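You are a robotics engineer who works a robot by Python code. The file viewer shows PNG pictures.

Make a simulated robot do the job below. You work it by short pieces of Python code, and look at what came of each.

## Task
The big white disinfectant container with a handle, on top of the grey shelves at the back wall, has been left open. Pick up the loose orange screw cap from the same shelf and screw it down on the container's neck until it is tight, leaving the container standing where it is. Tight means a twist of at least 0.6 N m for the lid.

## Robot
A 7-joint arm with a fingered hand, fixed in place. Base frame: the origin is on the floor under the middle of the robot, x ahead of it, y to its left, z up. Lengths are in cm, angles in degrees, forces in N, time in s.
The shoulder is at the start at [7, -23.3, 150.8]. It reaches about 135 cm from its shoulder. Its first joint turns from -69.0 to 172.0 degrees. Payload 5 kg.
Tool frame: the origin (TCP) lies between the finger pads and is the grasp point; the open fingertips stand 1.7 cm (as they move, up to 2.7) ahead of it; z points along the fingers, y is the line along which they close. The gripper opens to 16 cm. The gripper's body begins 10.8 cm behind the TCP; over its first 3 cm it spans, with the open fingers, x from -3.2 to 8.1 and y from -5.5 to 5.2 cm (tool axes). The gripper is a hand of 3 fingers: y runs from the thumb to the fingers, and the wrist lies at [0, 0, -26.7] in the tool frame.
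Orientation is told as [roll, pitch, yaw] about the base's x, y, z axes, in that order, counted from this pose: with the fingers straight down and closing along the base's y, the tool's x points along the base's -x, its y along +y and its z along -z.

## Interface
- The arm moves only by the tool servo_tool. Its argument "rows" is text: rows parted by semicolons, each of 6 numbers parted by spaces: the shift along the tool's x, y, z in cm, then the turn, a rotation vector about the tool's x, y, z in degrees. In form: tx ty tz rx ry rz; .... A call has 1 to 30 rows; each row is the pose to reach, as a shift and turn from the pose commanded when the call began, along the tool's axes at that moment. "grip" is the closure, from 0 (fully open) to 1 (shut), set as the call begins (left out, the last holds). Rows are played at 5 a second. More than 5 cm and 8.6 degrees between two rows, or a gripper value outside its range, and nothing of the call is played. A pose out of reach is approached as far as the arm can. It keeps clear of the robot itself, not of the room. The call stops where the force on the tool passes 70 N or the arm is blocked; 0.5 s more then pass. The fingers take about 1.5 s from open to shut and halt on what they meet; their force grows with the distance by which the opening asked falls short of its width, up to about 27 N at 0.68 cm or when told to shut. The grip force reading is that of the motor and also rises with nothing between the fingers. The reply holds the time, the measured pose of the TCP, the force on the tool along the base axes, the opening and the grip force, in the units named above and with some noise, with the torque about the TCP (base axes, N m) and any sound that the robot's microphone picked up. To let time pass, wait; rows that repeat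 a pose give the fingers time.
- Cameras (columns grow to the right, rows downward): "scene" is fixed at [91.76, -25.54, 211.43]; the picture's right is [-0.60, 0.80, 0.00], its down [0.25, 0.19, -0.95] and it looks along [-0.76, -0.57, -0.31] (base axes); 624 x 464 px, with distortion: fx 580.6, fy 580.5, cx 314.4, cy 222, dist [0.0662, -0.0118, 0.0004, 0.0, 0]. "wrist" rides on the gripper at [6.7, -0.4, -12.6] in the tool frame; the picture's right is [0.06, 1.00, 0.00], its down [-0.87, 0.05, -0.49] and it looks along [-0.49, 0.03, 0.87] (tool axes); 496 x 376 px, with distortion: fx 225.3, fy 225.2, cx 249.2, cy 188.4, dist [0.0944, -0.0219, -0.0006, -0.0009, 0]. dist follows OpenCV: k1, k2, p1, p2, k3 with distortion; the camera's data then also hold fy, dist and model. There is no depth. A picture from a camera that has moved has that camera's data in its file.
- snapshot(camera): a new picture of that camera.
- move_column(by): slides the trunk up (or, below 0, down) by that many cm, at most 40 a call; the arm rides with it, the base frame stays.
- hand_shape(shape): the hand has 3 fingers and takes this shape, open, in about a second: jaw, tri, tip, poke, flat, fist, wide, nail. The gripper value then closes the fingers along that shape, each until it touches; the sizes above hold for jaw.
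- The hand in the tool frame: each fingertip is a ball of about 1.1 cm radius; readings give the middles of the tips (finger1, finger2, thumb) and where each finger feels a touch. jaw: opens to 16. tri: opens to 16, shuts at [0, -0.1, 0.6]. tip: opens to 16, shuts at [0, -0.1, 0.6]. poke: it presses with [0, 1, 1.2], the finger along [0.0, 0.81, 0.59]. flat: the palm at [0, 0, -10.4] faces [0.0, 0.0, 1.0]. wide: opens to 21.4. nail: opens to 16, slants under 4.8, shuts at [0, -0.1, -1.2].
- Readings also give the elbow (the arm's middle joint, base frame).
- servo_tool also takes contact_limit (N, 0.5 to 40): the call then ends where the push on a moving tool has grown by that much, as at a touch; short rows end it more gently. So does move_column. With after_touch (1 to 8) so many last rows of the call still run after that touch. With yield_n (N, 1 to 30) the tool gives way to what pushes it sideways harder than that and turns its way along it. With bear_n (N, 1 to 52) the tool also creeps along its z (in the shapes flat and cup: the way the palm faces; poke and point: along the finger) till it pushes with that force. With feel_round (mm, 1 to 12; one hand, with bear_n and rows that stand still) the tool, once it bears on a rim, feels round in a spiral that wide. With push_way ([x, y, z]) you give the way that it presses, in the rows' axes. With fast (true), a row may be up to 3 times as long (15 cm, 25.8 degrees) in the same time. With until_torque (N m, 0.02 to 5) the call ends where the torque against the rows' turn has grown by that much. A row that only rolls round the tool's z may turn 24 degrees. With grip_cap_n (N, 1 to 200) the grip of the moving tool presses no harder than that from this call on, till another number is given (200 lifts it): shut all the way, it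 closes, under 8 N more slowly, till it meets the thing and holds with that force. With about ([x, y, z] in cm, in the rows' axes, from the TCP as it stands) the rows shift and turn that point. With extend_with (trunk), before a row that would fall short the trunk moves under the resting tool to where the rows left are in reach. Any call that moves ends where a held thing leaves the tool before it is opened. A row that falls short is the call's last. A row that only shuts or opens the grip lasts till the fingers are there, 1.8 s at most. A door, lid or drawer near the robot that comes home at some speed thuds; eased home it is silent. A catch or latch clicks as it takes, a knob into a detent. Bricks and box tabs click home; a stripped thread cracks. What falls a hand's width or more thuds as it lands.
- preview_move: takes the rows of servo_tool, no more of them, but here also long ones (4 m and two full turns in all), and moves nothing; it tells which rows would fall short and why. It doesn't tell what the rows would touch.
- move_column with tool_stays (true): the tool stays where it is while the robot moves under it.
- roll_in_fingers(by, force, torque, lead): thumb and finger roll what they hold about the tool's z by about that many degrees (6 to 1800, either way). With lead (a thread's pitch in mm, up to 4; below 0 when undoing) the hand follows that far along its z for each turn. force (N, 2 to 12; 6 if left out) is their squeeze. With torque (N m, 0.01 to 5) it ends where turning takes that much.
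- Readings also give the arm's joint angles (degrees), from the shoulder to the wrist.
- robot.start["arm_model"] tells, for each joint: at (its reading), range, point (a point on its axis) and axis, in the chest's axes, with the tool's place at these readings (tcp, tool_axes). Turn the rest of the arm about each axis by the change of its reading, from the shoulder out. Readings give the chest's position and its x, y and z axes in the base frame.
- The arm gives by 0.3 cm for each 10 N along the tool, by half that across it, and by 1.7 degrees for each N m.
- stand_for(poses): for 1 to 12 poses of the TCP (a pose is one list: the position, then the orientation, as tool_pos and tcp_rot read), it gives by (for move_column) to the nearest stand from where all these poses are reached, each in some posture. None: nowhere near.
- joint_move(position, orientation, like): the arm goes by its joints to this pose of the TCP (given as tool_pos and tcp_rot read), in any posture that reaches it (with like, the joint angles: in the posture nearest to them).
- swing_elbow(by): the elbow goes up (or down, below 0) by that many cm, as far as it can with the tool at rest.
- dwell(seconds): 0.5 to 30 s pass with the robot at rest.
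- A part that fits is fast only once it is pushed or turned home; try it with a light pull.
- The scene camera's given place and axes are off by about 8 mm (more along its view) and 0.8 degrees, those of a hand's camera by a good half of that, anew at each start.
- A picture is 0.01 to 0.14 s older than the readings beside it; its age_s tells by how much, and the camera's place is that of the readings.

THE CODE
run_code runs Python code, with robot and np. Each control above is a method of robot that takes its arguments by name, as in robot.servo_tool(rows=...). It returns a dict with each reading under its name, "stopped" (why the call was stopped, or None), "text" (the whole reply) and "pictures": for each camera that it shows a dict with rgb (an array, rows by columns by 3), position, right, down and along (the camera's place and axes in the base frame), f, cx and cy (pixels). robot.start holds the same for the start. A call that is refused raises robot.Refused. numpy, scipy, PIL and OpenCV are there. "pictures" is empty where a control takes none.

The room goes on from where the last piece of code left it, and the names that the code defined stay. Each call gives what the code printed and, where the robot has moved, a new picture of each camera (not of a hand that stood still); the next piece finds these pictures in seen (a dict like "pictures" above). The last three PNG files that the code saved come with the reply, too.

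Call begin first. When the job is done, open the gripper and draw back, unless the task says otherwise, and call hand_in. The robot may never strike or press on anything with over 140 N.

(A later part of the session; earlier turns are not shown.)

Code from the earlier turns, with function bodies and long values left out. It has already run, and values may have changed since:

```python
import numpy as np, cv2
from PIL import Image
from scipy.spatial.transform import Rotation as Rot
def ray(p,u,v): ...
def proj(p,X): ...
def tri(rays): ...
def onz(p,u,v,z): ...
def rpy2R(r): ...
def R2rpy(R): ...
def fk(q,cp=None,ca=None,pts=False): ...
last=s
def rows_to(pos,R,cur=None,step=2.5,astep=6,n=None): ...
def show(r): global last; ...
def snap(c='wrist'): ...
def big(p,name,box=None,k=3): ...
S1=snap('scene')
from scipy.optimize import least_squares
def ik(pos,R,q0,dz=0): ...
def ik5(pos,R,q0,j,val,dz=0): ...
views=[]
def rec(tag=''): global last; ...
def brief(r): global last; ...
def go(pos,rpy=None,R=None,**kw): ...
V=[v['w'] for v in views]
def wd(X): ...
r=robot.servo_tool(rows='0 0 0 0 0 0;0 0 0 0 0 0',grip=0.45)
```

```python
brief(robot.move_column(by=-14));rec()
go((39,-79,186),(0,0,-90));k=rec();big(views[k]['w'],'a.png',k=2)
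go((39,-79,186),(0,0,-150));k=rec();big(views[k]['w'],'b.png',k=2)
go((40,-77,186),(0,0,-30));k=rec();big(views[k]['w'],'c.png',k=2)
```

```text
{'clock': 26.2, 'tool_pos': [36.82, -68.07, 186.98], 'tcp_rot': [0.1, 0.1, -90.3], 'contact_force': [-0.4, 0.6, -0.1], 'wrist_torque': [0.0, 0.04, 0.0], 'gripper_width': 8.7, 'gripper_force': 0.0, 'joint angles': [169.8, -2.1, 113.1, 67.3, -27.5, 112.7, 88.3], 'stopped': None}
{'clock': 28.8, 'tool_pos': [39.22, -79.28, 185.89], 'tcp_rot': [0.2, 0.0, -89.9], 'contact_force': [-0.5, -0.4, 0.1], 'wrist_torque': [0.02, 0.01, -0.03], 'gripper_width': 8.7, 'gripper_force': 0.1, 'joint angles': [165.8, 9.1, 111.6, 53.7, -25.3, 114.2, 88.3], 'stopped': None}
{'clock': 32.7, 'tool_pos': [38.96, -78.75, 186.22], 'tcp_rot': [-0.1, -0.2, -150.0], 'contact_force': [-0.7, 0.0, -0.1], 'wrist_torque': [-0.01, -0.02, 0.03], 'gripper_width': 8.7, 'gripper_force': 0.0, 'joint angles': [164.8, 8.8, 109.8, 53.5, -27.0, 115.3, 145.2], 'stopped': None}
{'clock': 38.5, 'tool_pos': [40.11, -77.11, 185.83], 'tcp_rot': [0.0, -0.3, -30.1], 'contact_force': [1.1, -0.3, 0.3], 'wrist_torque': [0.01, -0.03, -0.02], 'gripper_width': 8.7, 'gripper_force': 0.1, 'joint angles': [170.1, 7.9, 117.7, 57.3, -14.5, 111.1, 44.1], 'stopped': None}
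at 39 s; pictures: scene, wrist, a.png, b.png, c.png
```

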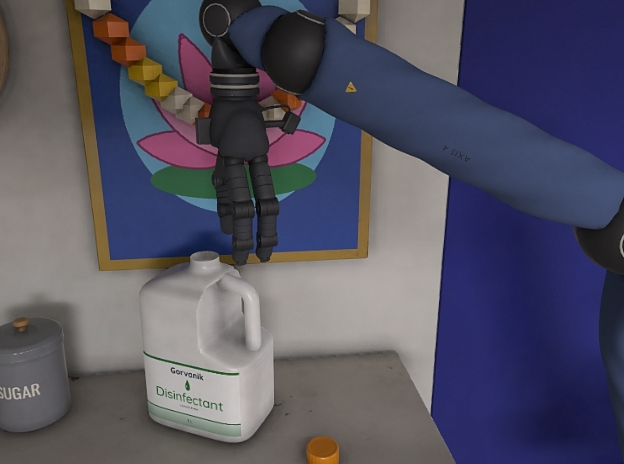

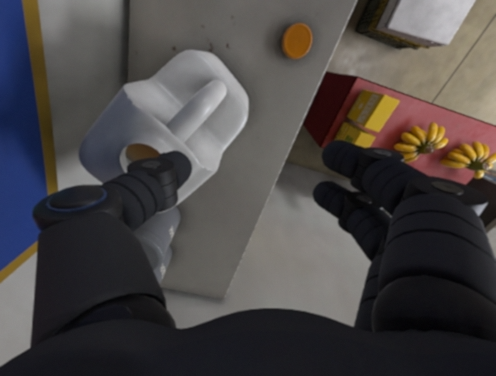

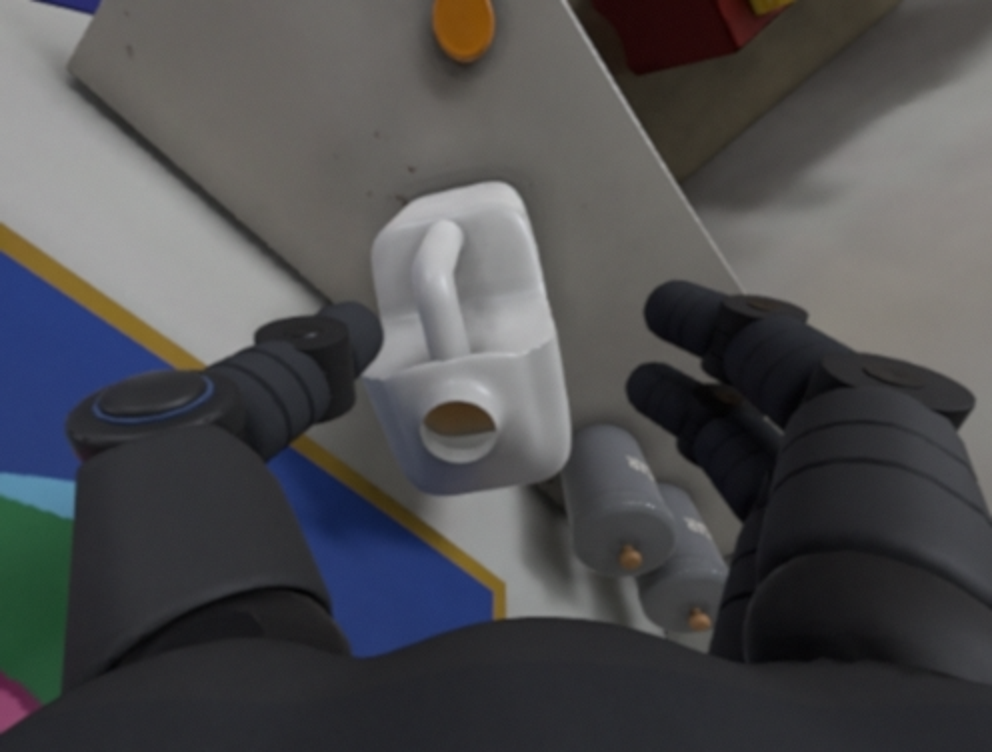

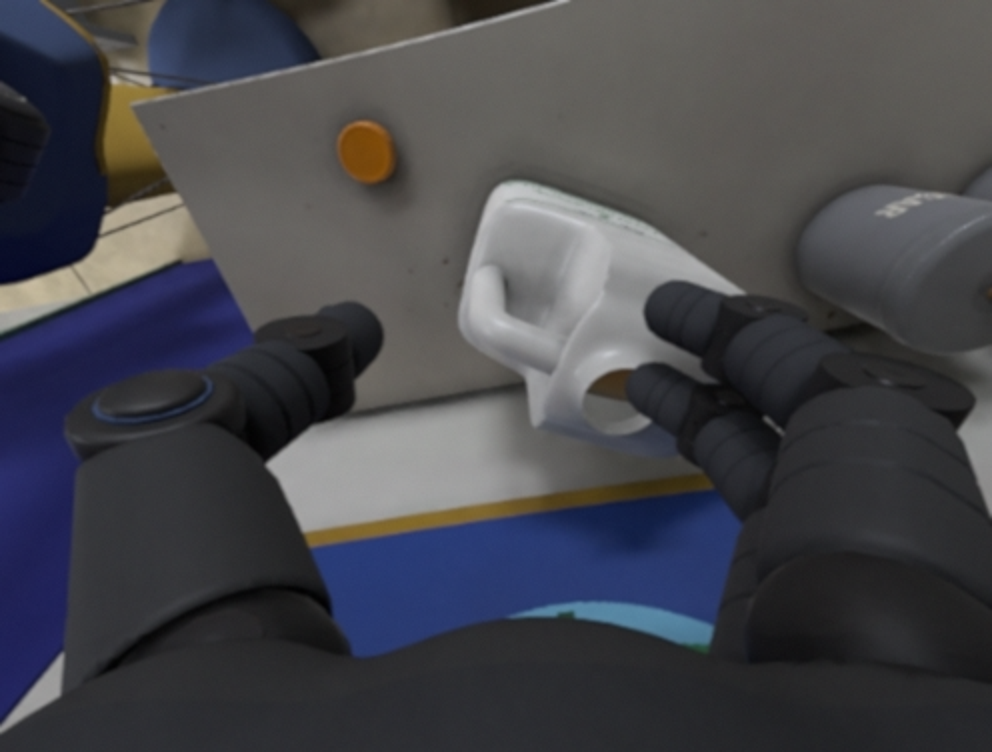

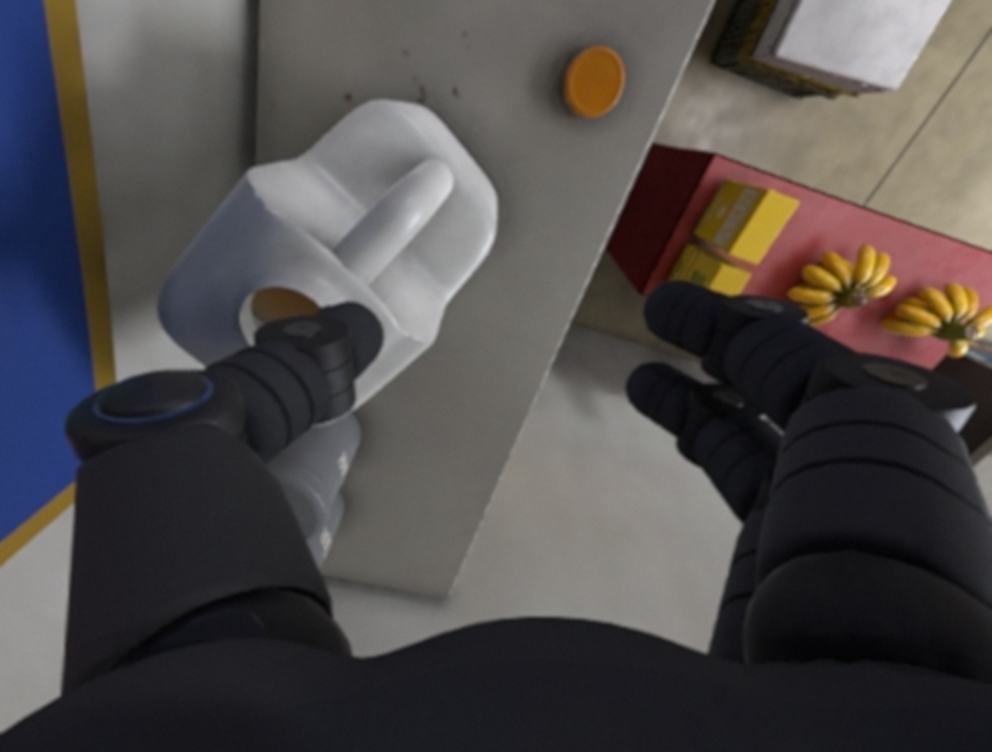

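```python
go((35.5,-66,186),(0,0,-90));rec()
brief(robot.move_column(by=-12));rec()
brief(robot.move_column(by=-10));k=rec()
big(views[k]['w'],'a.png',k=2);big(views[k]['s'],'b.png',k=2)
print(views[k]['r']['text'])
```

```text
{'clock': 41.5, 'tool_pos': [35.43, -66.03, 186.01], 'tcp_rot': [-0.4, 0.2, -89.9], 'contact_force': [-0.3, -0.7, 0.0], 'wrist_torque': [0.0, -0.01, -0.01], 'gripper_width': 8.7, 'gripper_force': 0.0, 'joint angles': [165.4, -5.1, 105.9, 69.9, -37.3, 115.7, 71.8], 'stopped': None}
{'clock': 44.0, 'tool_pos': [35.31, -66.06, 174.18], 'tcp_rot': [-0.4, 0.1, -89.7], 'contact_force': [-0.2, 0.1, 0.0], 'wrist_torque': [-0.01, -0.01, 0.0], 'gripper_width': 8.7, 'gripper_force': 0.0, 'joint angles': [165.9, -5.1, 106.5, 70.1, -36.7, 115.2, 72.8], 'stopped': None}
{'clock': 46.3, 'tool_pos': [35.31, -65.92, 164.13], 'tcp_rot': [-0.4, 0.2, -89.7], 'contact_force': [-1.0, 0.0, 0.1], 'wrist_torque': [-0.01, 0.01, 0.0], 'gripper_width': 8.7, 'gripper_force': 0.1, 'joint angles': [165.9, -5.1, 106.4, 70.0, -36.6, 115.3, 72.9], 'stopped': None}
clock: 46.8
tool_pos: [35.41, -66.06, 164.08]
tcp_rot: [-0.4, 0.2, -89.7]
contact_force: [-0.3, -0.5, -0.8]
mean force: [0.05, 0.28, -0.5]
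wrist_torque: [-0.01, -0.01, 0.0]
gripper_width: 8.7
gripper_force: 0.1
shape: jaw
fingertips: [[1.54, 5.41, 0.56], [-1.52, 5.4, 0.56], [0.06, -5.6, 0.49]]
joint angles: [165.9, -5.0, 106.5, 70.0, -36.7, 115.3, 72.9]
elbow: [21.75, -21.93, 169.15]
trunk travel left (down, up): [-53.8, 40.2]
chest position: [0.29, -0.37, 114.92]
chest axes: [[1.0, 0.0, -0.0023], [0.0, 1.0, 0.0037], [0.0023, -0.0037, 1.0]]
at 47 s; pictures: scene, wrist, a.png, b.png
```

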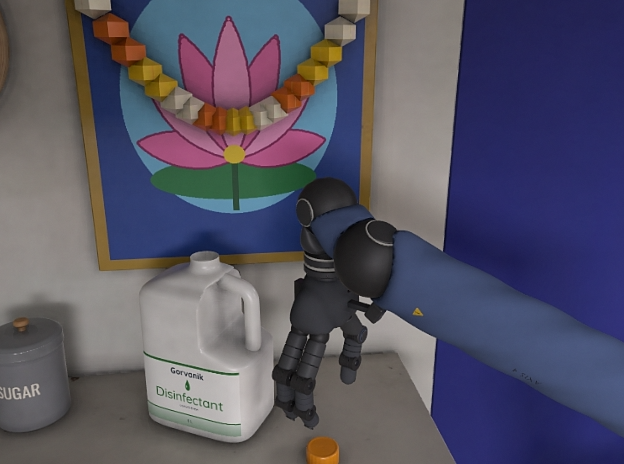

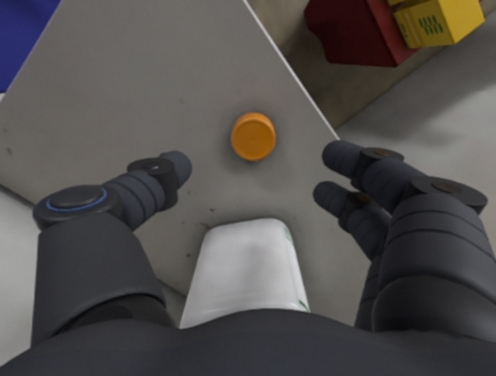

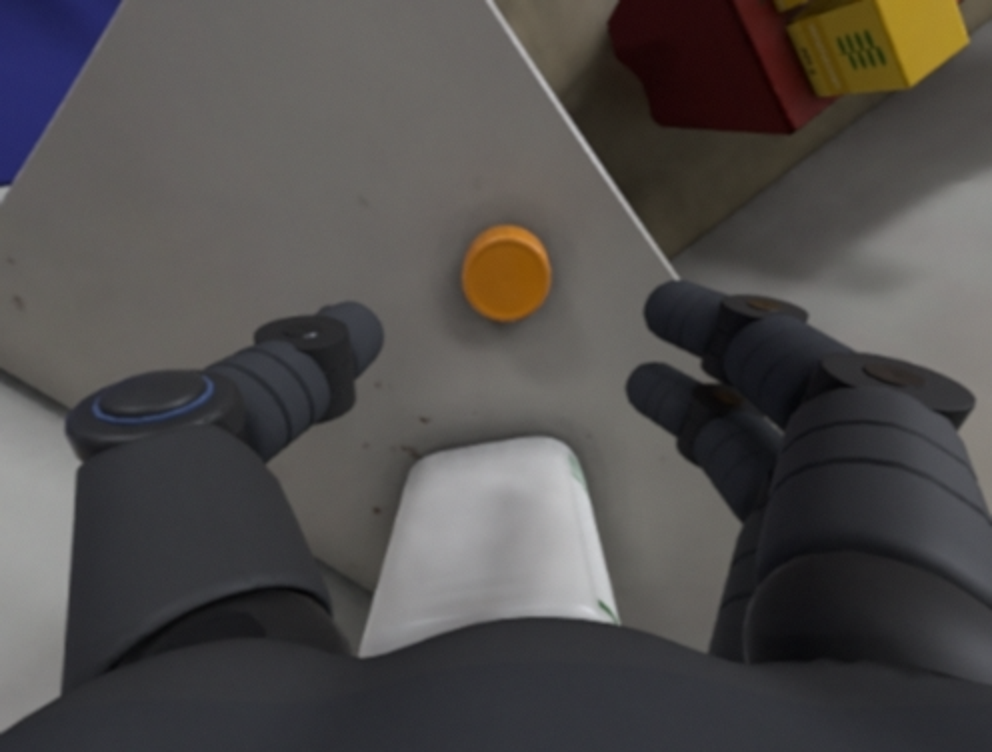

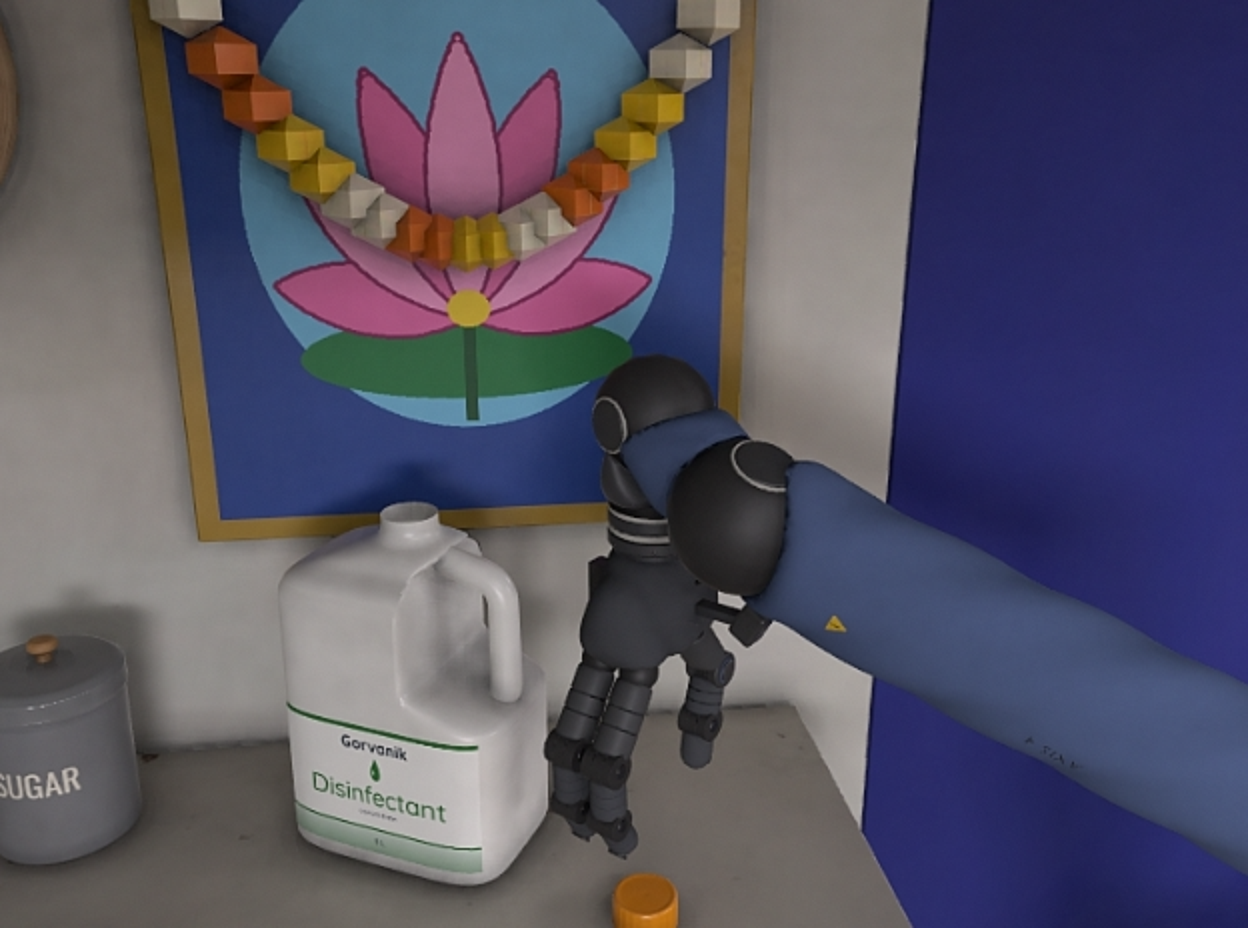

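```python
def capcontour(p,guess,rad):
    im=p['rgb'].astype(np.float32)
    c=proj(p,guess)[0]
    x0,y0=int(max(0,c[0]-rad)),int(max(0,c[1]-rad));x1,y1=int(min(im.shape[1],c[0]+rad)),int(min(im.shape[0],c[1]+rad))
    o=(im[...,0]-im[...,2])[y0:y1,x0:x1]
    k=6;O=cv2.resize(o,None,fx=k,fy=k,interpolation=cv2.INTER_CUBIC)
    hi=np.median(o[o>0.6*o.max()]);lo=np.median(o[o<0.3*o.max()])
    m=(O>(hi+lo)/2).astype(np.uint8)
    cs,_=cv2.findContours(m,cv2.RETR_EXTERNAL,cv2.CHAIN_APPROX_NONE)
    cs=max(cs,key=cv2.contourArea)[:,0].astype(float)
    return (cs+.5)/k-.5+[x0,y0]
TH=np.radians(np.arange(0,360,22.5));DIR=np.stack([np.cos(TH),np.sin(TH)],1)
A=np.radians(np.arange(0,360,5));CIR=np.stack([np.cos(A),np.sin(A),0*A],1)
def corr(p,d):
    B=np.stack([p['right'],p['down'],p['along']],1)
    B2=B@Rot.from_rotvec(np.radians(d[3:])).as_matrix()
    q=dict(p);q['position']=p['position']+B@d[:3];q['right'],q['down'],q['along']=B2.T
    return q
capobs=[]
for i,v in enumerate(views):
    p=v['w'];g=np.array([35.3,-66,154]);c=proj(p,g)[0]
    dist=np.linalg.norm(g-p['position'])
    cs=capcontour(p,g,int(225*4.2/dist)+6)
    if cs[:,1].min()<1: continue
    capobs.append((i,(cs@DIR.T).max(0)))
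    print(i,v['r']['tool_pos'],c,cs.mean(0))
def capres(x):
    res=[]
    P=np.r_[x[:3]+x[3]*CIR-[0,0,.15],x[:3]+x[3]*CIR-[0,0,x[4]]]
    for n,(i,sup) in enumerate(capobs):
        p=corr(corr(views[i]['w'],x[6:12]),x[12+6*n:18+6*n])
        res.append(((proj(p,P)@DIR.T).max(0)+x[5]-sup)/0.3)
    res.append(x[6:12]/np.array([.3,.3,.3,.35,.35,.35]));res.append(x[12:]/np.tile([.06,.06,.06,.08,.08,.08],len(capobs)));res.append([x[5]/.5])
    return np.concatenate(res)
o=least_squares(capres,np.r_[35.3,-66,154.7,2.35,2.4,0,np.zeros(6+6*len(capobs))])
cov=np.linalg.inv(o.jac.T@o.jac)
print(o.x[:12],np.sqrt(np.diag(cov))[:12],np.sqrt(np.mean(o.fun**2)))
big(views[-1]['w'],'a.png',(218,100,288,170),12)
```

```text
0 [36.72, -68.03, 201.99] [257.51  84.92] [256.63  84.97]
1 [37.04, -69.82, 202.15] [256.76  71.63] [256.95  74.11]
2 [37.06, -69.96, 202.03] [242.41  72.11] [244.8   74.63]
3 [37.05, -69.92, 201.98] [232.44  80.98] [236.11  82.14]
4 [36.8, -68.17, 186.96] [240.94  87.28] [243.41  89.45]
6 [38.96, -78.78, 186.2] [175.73  74.86] [182.78  75.29]
7 [40.09, -77.07, 185.86] [298.45  37.67] [297.09  40.45]
8 [35.26, -65.98, 186.09] [249.77 102.19] [252.03 103.34]
9 [35.35, -66.11, 174.13] [250.14 115.67] [252.39 116.45]
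10 [35.41, -66.06, 164.08] [248.88 136.74] [252.96 136.19]
[ 35.45 -66.5  153.72   2.3    1.91  -0.06  -0.15   0.2    0.09   0.27  -0.19  -0.11] [0.05 0.05 0.37 0.03 0.13 0.14 0.12 0.19 0.27 0.13 0.18 0.22] 0.7335082634361494
at 47 s; pictures: a.png
```

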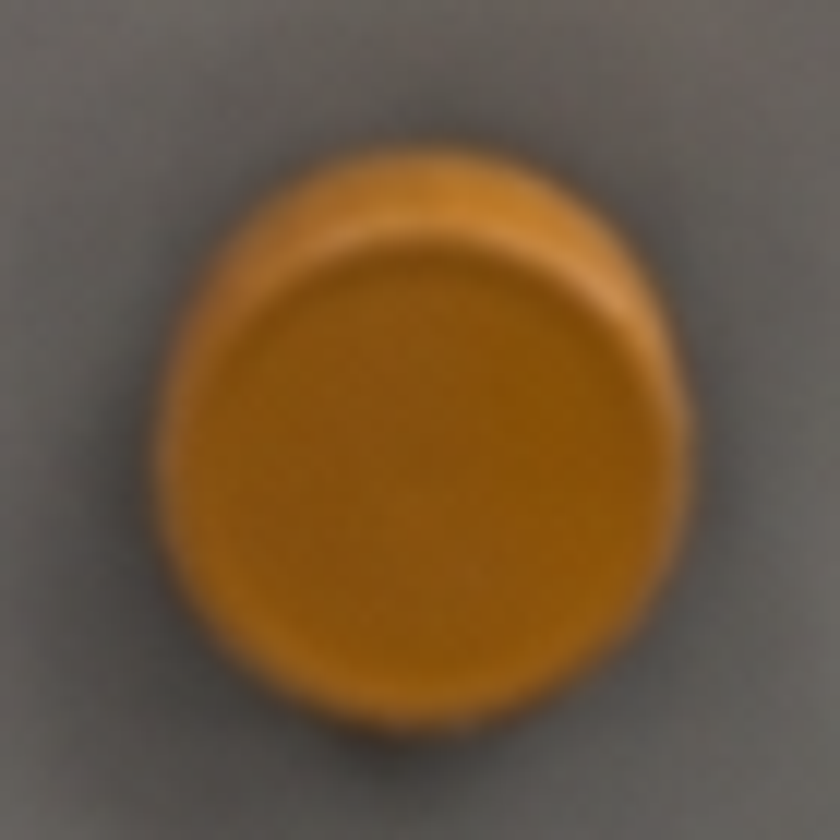

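```python
WC=o.x[6:12].copy()
def meas(n=4):
    global last
    rr=[robot.dwell(seconds=0.5) for i in range(n)]
    last=dict(rr[-1])
    last['tool_pos']=np.mean([r['tool_pos'] for r in rr],0)
    last['tcp_rot']=R2rpy(Rot.from_matrix([rpy2R(r['tcp_rot']) for r in rr]).mean().as_matrix())
    last['F']=np.mean([r['mean force'] for r in rr],0)
    last['T']=np.mean([r['wrist_torque'] for r in rr],0)
    last['tips']=np.mean([r['fingertips'] for r in rr],0)
    print('pos',last['tool_pos'],'rot',last['tcp_rot'],'F',last['F'],'T',last['T'].round(3),'w',last['gripper_width'],last['gripper_force'],'q',last['joint angles'],rr[-1]['text'].count('sound'))
    return last
meas()
print(robot.preview_move(rows=rows_to((35.35,-66.5,161),rpy2R((0,0,-90))))['text'])
go((35.35,-66.5,161),(0,0,-90),step=1,grip=0.55,contact_limit=4);meas()
brief(robot.move_column(by=-4,contact_limit=4));meas();k=rec()
big(views[k]['w'],'a.png',k=2);big(views[k]['s'],'b.png',(250,364,400,464),6)
```

```text
pos [ 35.39 -66.05 164.08] rot [ -0.4   0.2 -89.7] F [-0.01  0.26  0.04] T [-0.01  0.01 -0.  ] w 8.7 0.0 q [165.9, -5.0, 106.5, 70.0, -36.7, 115.3, 72.9] 0
every row is in reach
fingertips at the last pose, as now bent (base frame): [[40.8, -64.9, 160.4], [40.8, -67.9, 160.4], [29.8, -66.4, 160.5]]
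{'clock': 50.7, 'tool_pos': [35.37, -66.45, 161.11], 'tcp_rot': [0.0, -0.1, -89.8], 'contact_force': [0.6, 0.3, 0.5], 'wrist_torque': [0.0, 0.01, -0.02], 'gripper_width': 7.21, 'gripper_force': 0.1, 'joint angles': [167.3, -5.5, 109.7, 74.3, -41.5, 111.1, 70.7], 'stopped': None}
pos [ 35.38 -66.44 161.11] rot [ -0.   -0.1 -89.8] F [-0.21  0.01 -0.16] T [-0.    0.01 -0.01] w 7.22 0.0 q [167.3, -5.5, 109.7, 74.3, -41.5, 111.1, 70.7] 0
{'clock': 55.9, 'tool_pos': [35.33, -66.37, 157.04], 'tcp_rot': [0.0, -0.1, -89.8], 'contact_force': [0.7, 0.0, -0.7], 'wrist_torque': [0.0, -0.01, -0.02], 'gripper_width': 7.22, 'gripper_force': 0.1, 'joint angles': [167.7, -5.5, 110.4, 74.6, -41.1, 110.6, 71.6], 'stopped': None}
pos [ 35.34 -66.39 157.04] rot [ -0.   -0.1 -89.8] F [-0.12  0.03 -0.07] T [-0.   -0.01  0.01] w 7.22 0.0 q [167.7, -5.5, 110.4, 74.6, -41.1, 110.6, 71.6] 0
at 58 s; pictures: scene, wrist, a.png, b.png
```

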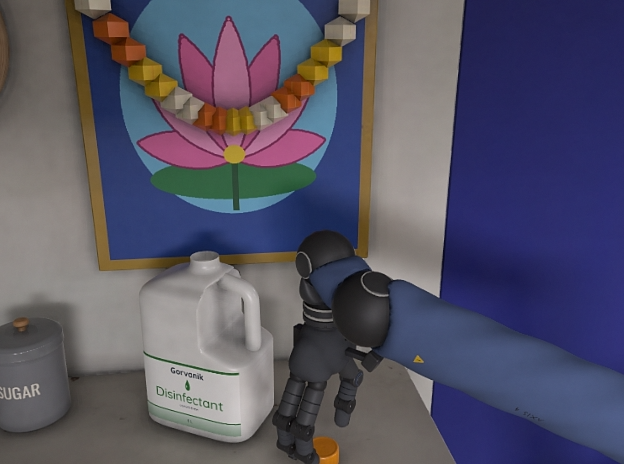

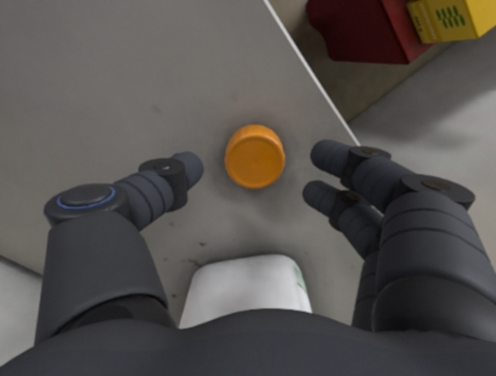

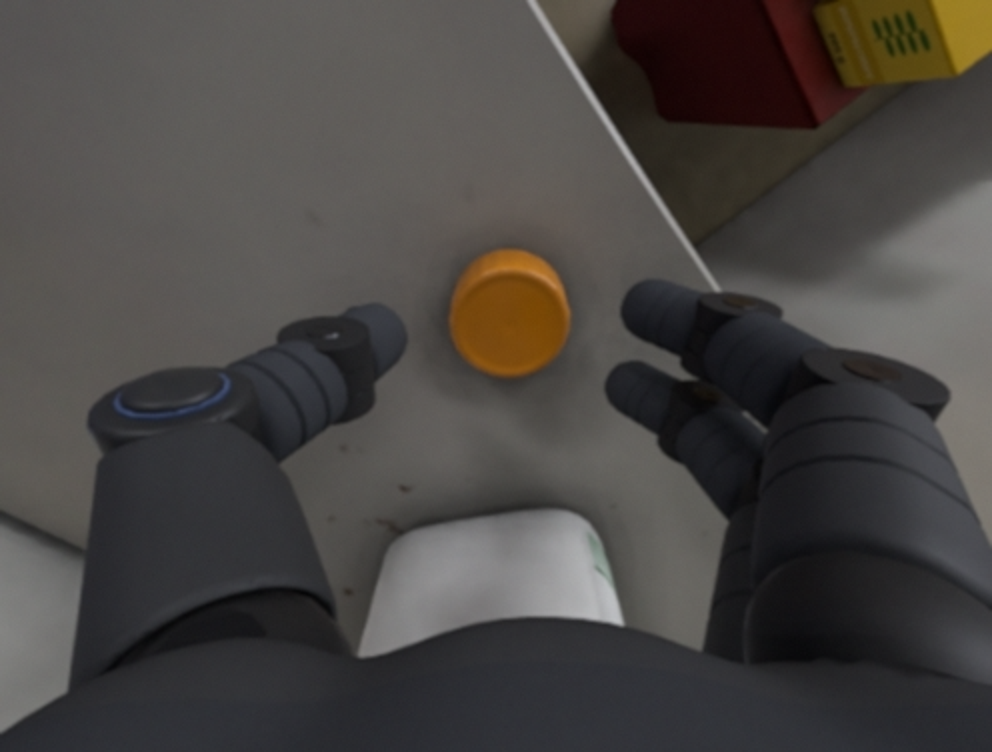

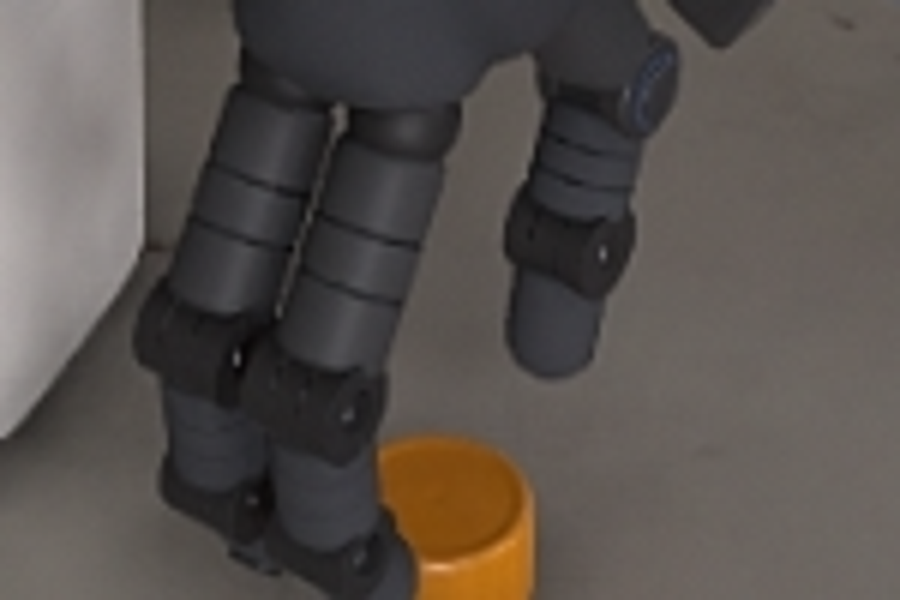

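```python
def addcap(i):
    p=views[i]['w'];g=np.array([35.45,-66.5,153]);dist=np.linalg.norm(g-p['position'])
    cs=capcontour(p,g,int(225*3.8/dist)+4);capobs.append((i,(cs@DIR.T).max(0)))
addcap(k)
o=least_squares(capres,np.r_[o.x,np.zeros(6)]);cov=np.linalg.inv(o.jac.T@o.jac)
print(o.x[:12],np.sqrt(np.diag(cov))[:12],np.sqrt(np.mean(o.fun**2)))
go((o.x[0]-0.1,o.x[1],155.5),(0,0,-90),step=0.5,contact_limit=3);meas(2)
r=robot.servo_tool(rows=';'.join('0 0 %.2f 0 0 0'%(0.12*(i+1)) for i in range(25)),contact_limit=2.5);show(r);meas()
```

```text
[ 35.45 -66.49 153.78   2.27   2.12   0.05  -0.15   0.14   0.05   0.18  -0.2   -0.09] [0.05 0.05 0.34 0.03 0.09 0.13 0.1  0.18 0.27 0.11 0.17 0.21] 0.7374352670475202
{'clock': 59.8, 'tool_pos': [35.44, -66.47, 155.37], 'tcp_rot': [-0.1, -0.1, -90.4], 'contact_force': [-0.1, 0.0, -0.1], 'wrist_torque': [0.0, 0.0, -0.02], 'gripper_width': 7.22, 'gripper_force': 0.0, 'joint angles': [168.3, -5.5, 111.9, 76.4, -43.5, 108.9, 71.0], 'stopped': None}
pos [ 35.39 -66.44 155.34] rot [ -0.1  -0.1 -90.4] F [0.05 0.05 0.04] T [-0.01  0.01 -0.01] w 7.22 0.1 q [168.3, -5.5, 111.9, 76.5, -43.5, 108.8, 70.9] 0
clock: 63.4
tool_pos: [35.43, -66.5, 154.36]
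tcp_rot: [-0.1, -0.1, -90.4]
contact_force: [-0.1, 0.4, -0.1]
wrist_torque: [0.0, 0.02, -0.01]
gripper_width: 7.22
gripper_force: 0.1
shape: jaw
fingertips: [[1.49, 4.74, 0.54], [-1.49, 4.69, 0.57], [-0.04, -4.86, 0.51]]
joint angles: [168.9, -5.4, 113.4, 77.8, -45.4, 107.4, 70.3]
elbow: [19.16, -21.28, 165.9]
joints allow a turn about the tool's z of: [120.0, -240.0]
trunk travel left (down, up): [-50.0, 44.0]
chest position: [0.29, -0.43, 110.96]
chest axes: [[1.0, 0.0, -0.0022], [0.0, 1.0, 0.0037], [0.0022, -0.0037, 1.0]]
stopped in row 11: the force on the tool changed by as much as was asked; the commanded pose now lies on the row's line, as far along as the tool got
pos [ 35.39 -66.49 154.38] rot [ -0.1  -0.1 -90.4] F [-0.09 -0.03 -0.12] T [0.01 0.01 0.  ] w 7.22 0.1 q [168.9, -5.4, 113.4, 77.8, -45.3, 107.4, 70.3] 0
at 65 s; pictures: scene, wrist
```

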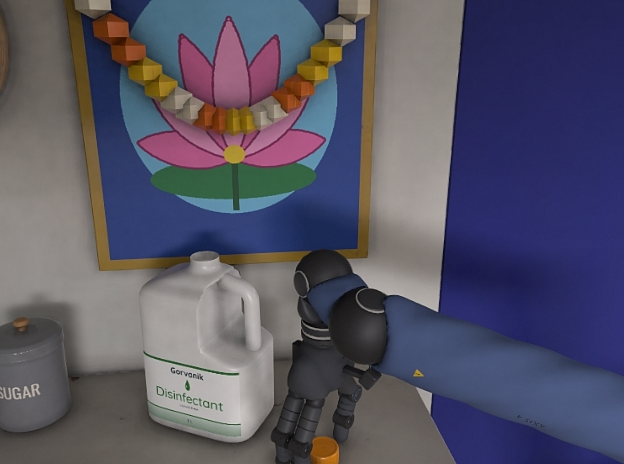

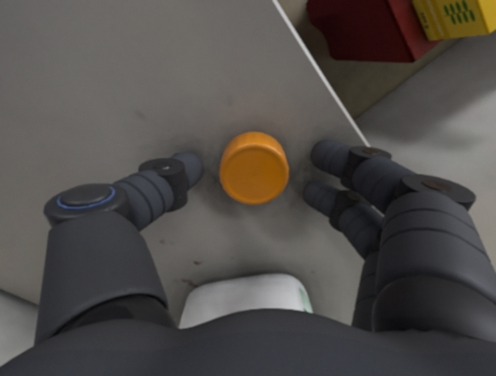

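```python
def step(d,rot=(0,0,0),hold=3,**kw):
    row=' '.join('%.3f'%x for x in list(d)+list(rot))
    r=robot.servo_tool(rows=';'.join([row]*hold),**kw)
    global last
    last=r
    print(r['tool_pos'],r['tcp_rot'],'F',r.get('mean force'),'T',r['wrist_torque'],'w',r['gripper_width'],r['gripper_force'],r['stopped'],[l for l in r['text'].split('\n') if 'touch' in l or 'sound' in l])
    return r
for i in range(12):
    r=step((0,0,0.1),hold=4)
    if r['mean force'][2]>2: break
print(r['text'])
```

```text
[35.43, -66.48, 154.35] [0.0, -0.1, -90.4] F [-0.16, -0.06, 0.66] T [-0.02, -0.03, 0.0] w 7.21 0.0 None ['touch: [[1.72, 4.64, 1.83], [-1.38, 4.71, 1.81], -]']
[35.47, -66.48, 154.34] [0.5, 0.0, -90.5] F [0.31, -0.63, 3.82] T [0.05, -0.22, -0.02] w 7.22 0.0 None ['touch: [[1.49, 4.8, 1.9], -, -]']
clock: 67.6
tool_pos: [35.47, -66.48, 154.34]
tcp_rot: [0.5, 0.0, -90.5]
contact_force: [0.1, 0.4, 3.9]
mean force: [0.31, -0.63, 3.82]
wrist_torque: [0.05, -0.22, -0.02]
gripper_width: 7.22
gripper_force: 0.0
shape: jaw
fingertips: [[1.49, 4.74, 0.54], [-1.49, 4.69, 0.57], [-0.04, -4.86, 0.51]]
touch: [[1.49, 4.8, 1.9], -, -]
joint angles: [169.4, -5.3, 113.9, 78.0, -46.0, 107.2, 70.2]
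elbow: [18.81, -21.64, 165.97]
joints allow a turn about the tool's z of: [120.0, -240.0]
trunk travel left (down, up): [-50.0, 44.0]
chest position: [0.26, -0.41, 110.97]
chest axes: [[1.0, 0.0, -0.002], [0.0, 1.0, 0.0035], [0.002, -0.0035, 1.0]]
at 68 s; pictures: scene, wrist
```

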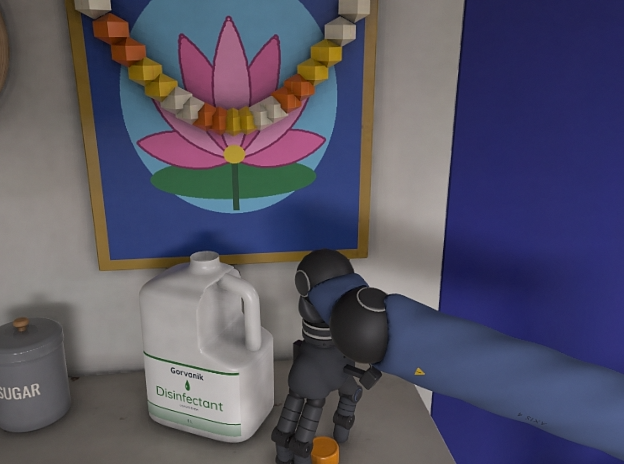

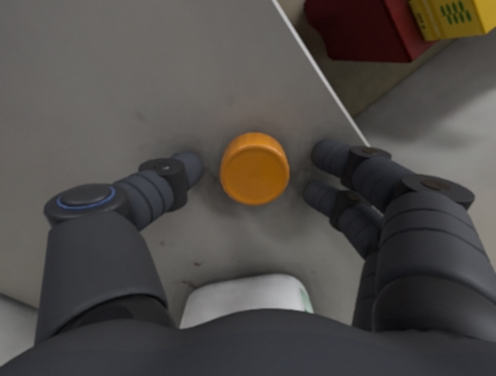

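```python
step((0,0,-0.27),hold=4);meas();k=rec();addcap(k)
def capres2(x): return np.r_[capres(x),(x[2]-x[4]-152.5)/0.06]
o=least_squares(capres2,np.r_[o.x,np.zeros(6)]);cov=np.linalg.inv(o.jac.T@o.jac)
print(o.x[:12],np.sqrt(np.diag(cov))[:12],np.sqrt(np.mean(o.fun**2)))
WC=o.x[6:12].copy()
def overlay(p,pts,name,box,k=6):
    im=Image.fromarray(p['rgb']).crop(box);im=np.array(im.resize((im.width*k,im.height*k),Image.BICUBIC))
    for P,col in pts:
        for u,v in proj(p,P):
            cv2.circle(im,(int(round((u+.5-box[0])*k-.5)),int(round((v+.5-box[1])*k-.5))),1,col,-1)
    Image.fromarray(im).save(name)
p=corr(views[k]['w'],WC);r=views[k]['r'];Rc=rpy2R(r['tcp_rot'])
def ballring(p,c,rad):
    d=c-p['position'];d/=np.linalg.norm(d);a=np.cross(d,[1,0,0]);a/=np.linalg.norm(a);b=np.cross(d,a)
    return c+rad*(CIR[:,:1]*a+CIR[:,1:2]*b)
pts=[(ballring(p,r['tool_pos']+Rc@t,1.1),(0,255,0)) for t in last['tips']]
x=o.x;pts+=[(x[:3]+x[3]*CIR,(0,255,255)),(x[:3]+x[3]*CIR-[0,0,x[4]],(255,0,255))]
overlay(p,pts,'a.png',(150,110,360,230),6)
```

```text
[35.5, -66.48, 154.39] [0.2, 0.1, -90.4] F [-0.06, -0.09, 0.21] T [-0.01, 0.0, 0.0] w 7.21 0.1 None []
pos [ 35.51 -66.48 154.39] rot [  0.2   0.1 -90.4] F [-0.03 -0.31  0.05] T [-0.03 -0.01 -0.01] w 7.21 0.0 q [169.0, -5.4, 113.5, 77.9, -45.6, 107.4, 70.2] 0
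[ 35.46 -66.5  154.62   2.24   2.15   0.19  -0.18   0.58  -0.52   0.27  -0.2   -0.05] [0.05 0.05 0.08 0.03 0.06 0.12 0.09 0.08 0.16 0.1  0.16 0.21] 0.7646820642749963
Traceback (most recent call last):
  File "code18", line 17, in <module>
    pts=[(ballring(p,r['tool_pos']+Rc@t,1.1),(0,255,0)) for t in last['tips']]
                                                                 ~~~~^^^^^^^^
KeyError: 'tips'
at 71 s; pictures: scene, wrist
```

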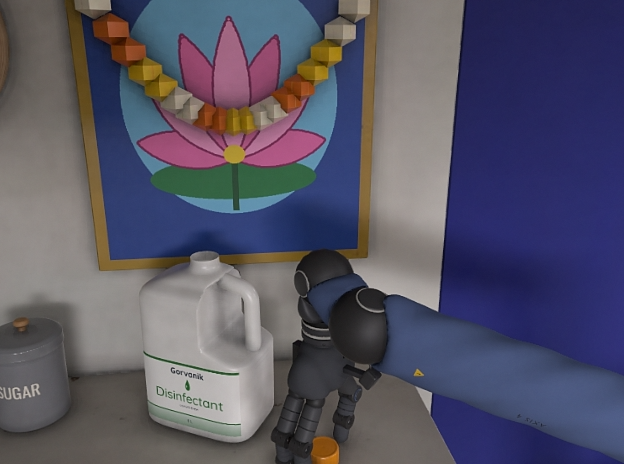

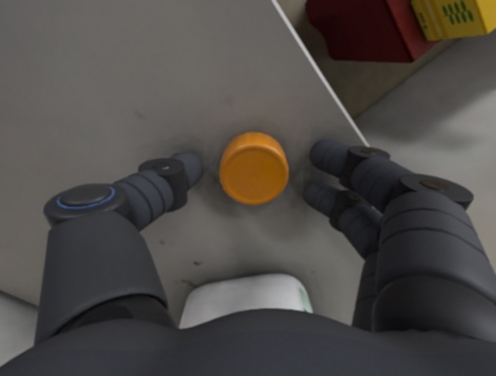

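```python
pts=[(ballring(p,r['tool_pos']+Rc@np.array(t),1.1),(0,255,0)) for t in r['fingertips']]
x=o.x;pts+=[(x[:3]+x[3]*CIR,(0,255,255)),(x[:3]+x[3]*CIR-[0,0,x[4]],(255,0,255))]
overlay(p,pts,'a.png',(150,110,360,230),6)
```

```text
at 71 s; pictures: a.png
```

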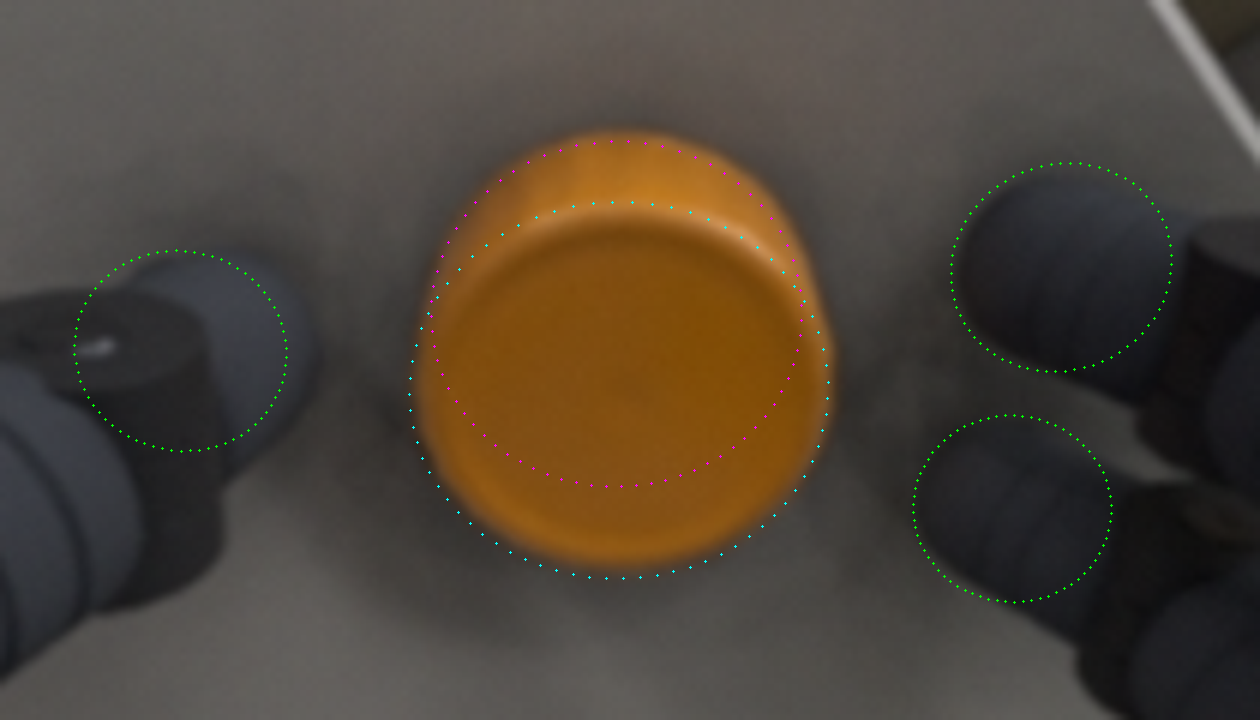

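```python
step((0,-0.12,-0.1),rot=(0,0,0),hold=4);meas(3)
r=step((0,0,0),hold=10,grip=1.0,grip_cap_n=7);print(r['text']);meas(3)
k=rec();big(views[k]['w'],'a.png',(150,110,360,230),6)
```

```text
[35.39, -66.53, 154.5] [0.2, 0.1, -90.4] F [-0.17, -0.1, 0.28] T [-0.01, 0.01, -0.03] w 7.21 0.0 None []
pos [ 35.39 -66.53 154.5 ] rot [  0.2   0.1 -90.4] F [-0.14  0.07  0.22] T [0.   0.01 0.  ] w 7.21 0.0 q [169.0, -5.5, 113.2, 77.8, -45.4, 107.6, 70.2] 0
[35.39, -66.53, 154.49] [0.2, 0.1, -90.4] F [-0.03, -0.01, 0.15] T [0.0, 0.01, 0.02] w 3.87 7.3 None ['touch: [[1.18, 2.19, 0.59], [-1.09, 2.23, 0.62], [-0.03, -2.1, 0.53]]']
clock: 76.6
tool_pos: [35.39, -66.53, 154.49]
tcp_rot: [0.2, 0.1, -90.4]
contact_force: [-0.1, 0.1, 0.2]
mean force: [-0.03, -0.01, 0.15]
wrist_torque: [0.0, 0.01, 0.02]
gripper_width: 3.87
gripper_force: 7.3
shape: jaw
fingertips: [[1.4, 3.01, 0.58], [-1.48, 2.96, 0.65], [0.07, -3.08, 0.5]]
touch: [[1.18, 2.19, 0.59], [-1.09, 2.23, 0.62], [-0.03, -2.1, 0.53]]
joint angles: [169.0, -5.5, 113.2, 77.8, -45.4, 107.6, 70.2]
elbow: [19.25, -21.46, 166.03]
joints allow a turn about the tool's z of: [120.0, -240.0]
trunk travel left (down, up): [-50.0, 44.0]
chest position: [0.27, -0.43, 110.96]
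chest axes: [[1.0, 0.0, -0.0021], [0.0, 1.0, 0.0037], [0.0021, -0.0037, 1.0]]
pos [ 35.39 -66.53 154.49] rot [  0.2   0.1 -90.4] F [-0.08  0.14 -0.05] T [ 0.01 -0.01  0.  ] w 3.87 6.9 q [169.0, -5.5, 113.2, 77.8, -45.4, 107.6, 70.2] 0
at 79 s; pictures: scene, wrist, a.png
```

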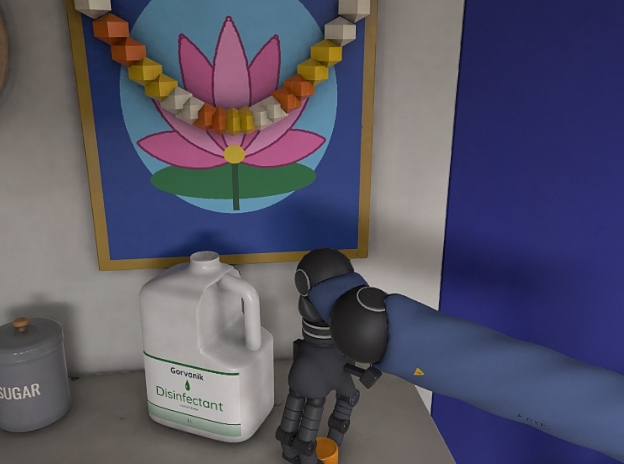

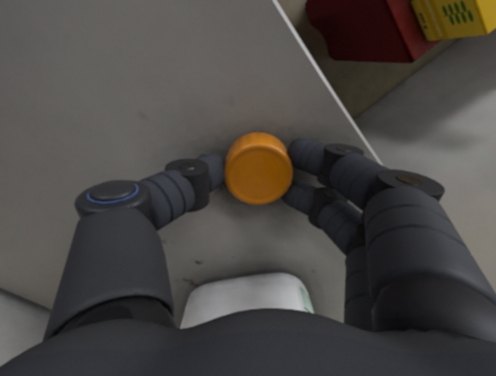

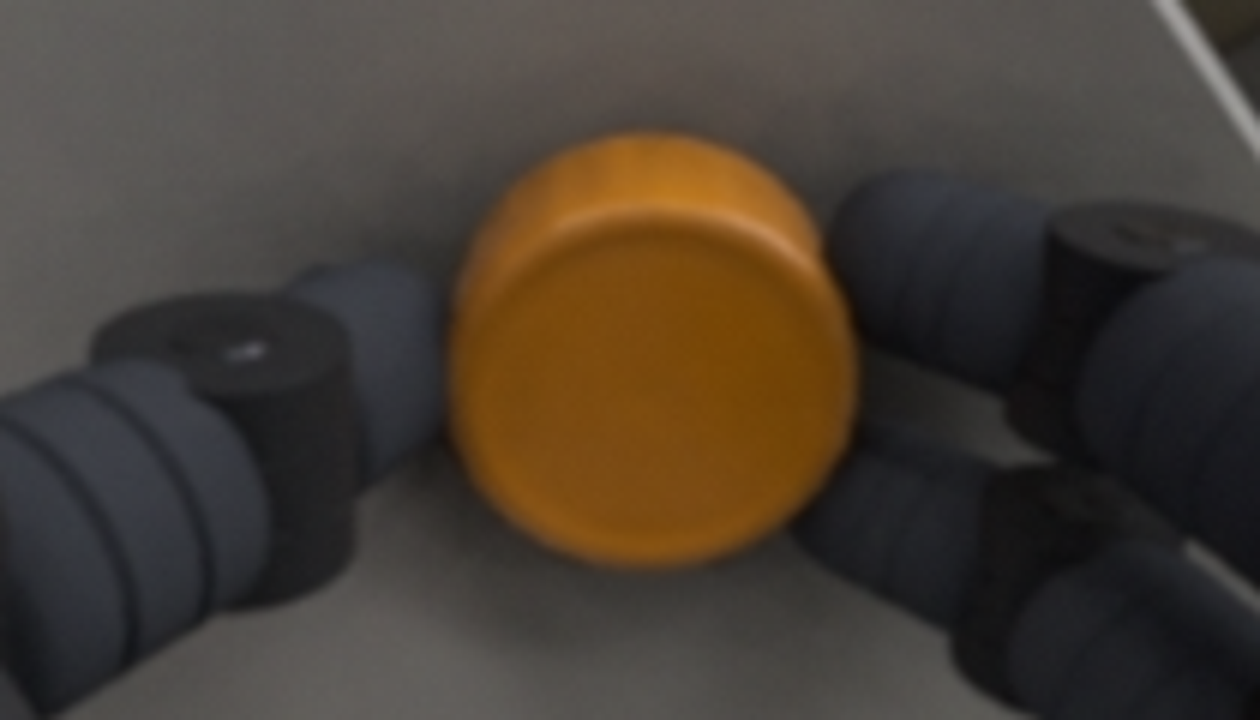

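```python
r=step((0,0,0),hold=6,grip=1.0,grip_cap_n=18);meas(3);kg0=rec()
brief(robot.move_column(by=3));meas(3);kg1=rec()
print(views[kg1]['r']['text'])
big(views[kg0]['w'],'a.png',(200,115,320,220),7);big(views[kg1]['w'],'b.png',(200,115,320,220),7)
```

```text
[35.39, -66.53, 154.49] [0.2, 0.1, -90.4] F [-0.01, 0.06, -0.01] T [0.0, 0.01, 0.01] w 3.87 18.0 None ['touch: [[1.24, 2.14, 0.7], [-1.08, 2.26, 0.57], [-0.13, -2.17, 0.41]]']
pos [ 35.39 -66.53 154.49] rot [  0.2   0.1 -90.4] F [-0.   -0.11 -0.04] T [ 0.01  0.01 -0.02] w 3.87 17.8 q [169.0, -5.5, 113.2, 77.8, -45.4, 107.6, 70.2] 0
{'clock': 83.0, 'tool_pos': [35.46, -66.48, 157.32], 'tcp_rot': [0.2, 0.1, -90.4], 'contact_force': [0.3, 0.5, -0.2], 'wrist_torque': [-0.02, -0.02, -0.01], 'gripper_width': 3.87, 'gripper_force': 18.0, 'joint angles': [168.9, -5.4, 113.1, 77.6, -45.2, 107.7, 70.3], 'stopped': None}
pos [ 35.32 -66.57 157.39] rot [  0.2   0.1 -90.4] F [-0.04  0.14 -0.08] T [-0.   -0.01  0.  ] w 3.87 17.8 q [168.9, -5.4, 113.1, 77.6, -45.2, 107.7, 70.3] 0
clock: 85.0
tool_pos: [35.32, -66.57, 157.39]
tcp_rot: [0.2, 0.1, -90.4]
contact_force: [-0.1, 0.0, -1.0]
mean force: [-0.1, -0.06, 0.04]
wrist_torque: [0.02, -0.01, 0.0]
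gripper_width: 3.87
gripper_force: 18.3
shape: jaw
fingertips: [[1.4, 3.01, 0.58], [-1.48, 2.96, 0.65], [0.08, -3.01, 0.31]]
touch: [[1.21, 2.23, 0.6], [-1.13, 2.26, 0.58], [-0.13, -2.17, 0.39]]
joint angles: [168.9, -5.4, 113.1, 77.6, -45.2, 107.7, 70.3]
elbow: [19.28, -21.23, 168.72]
trunk travel left (down, up): [-53.0, 41.0]
chest position: [0.17, -0.28, 113.76]
chest axes: [[1.0, 0.0, -0.0021], [0.0, 1.0, 0.0037], [0.0021, -0.0037, 1.0]]
at 85 s; pictures: scene, wrist, a.png, b.png
```

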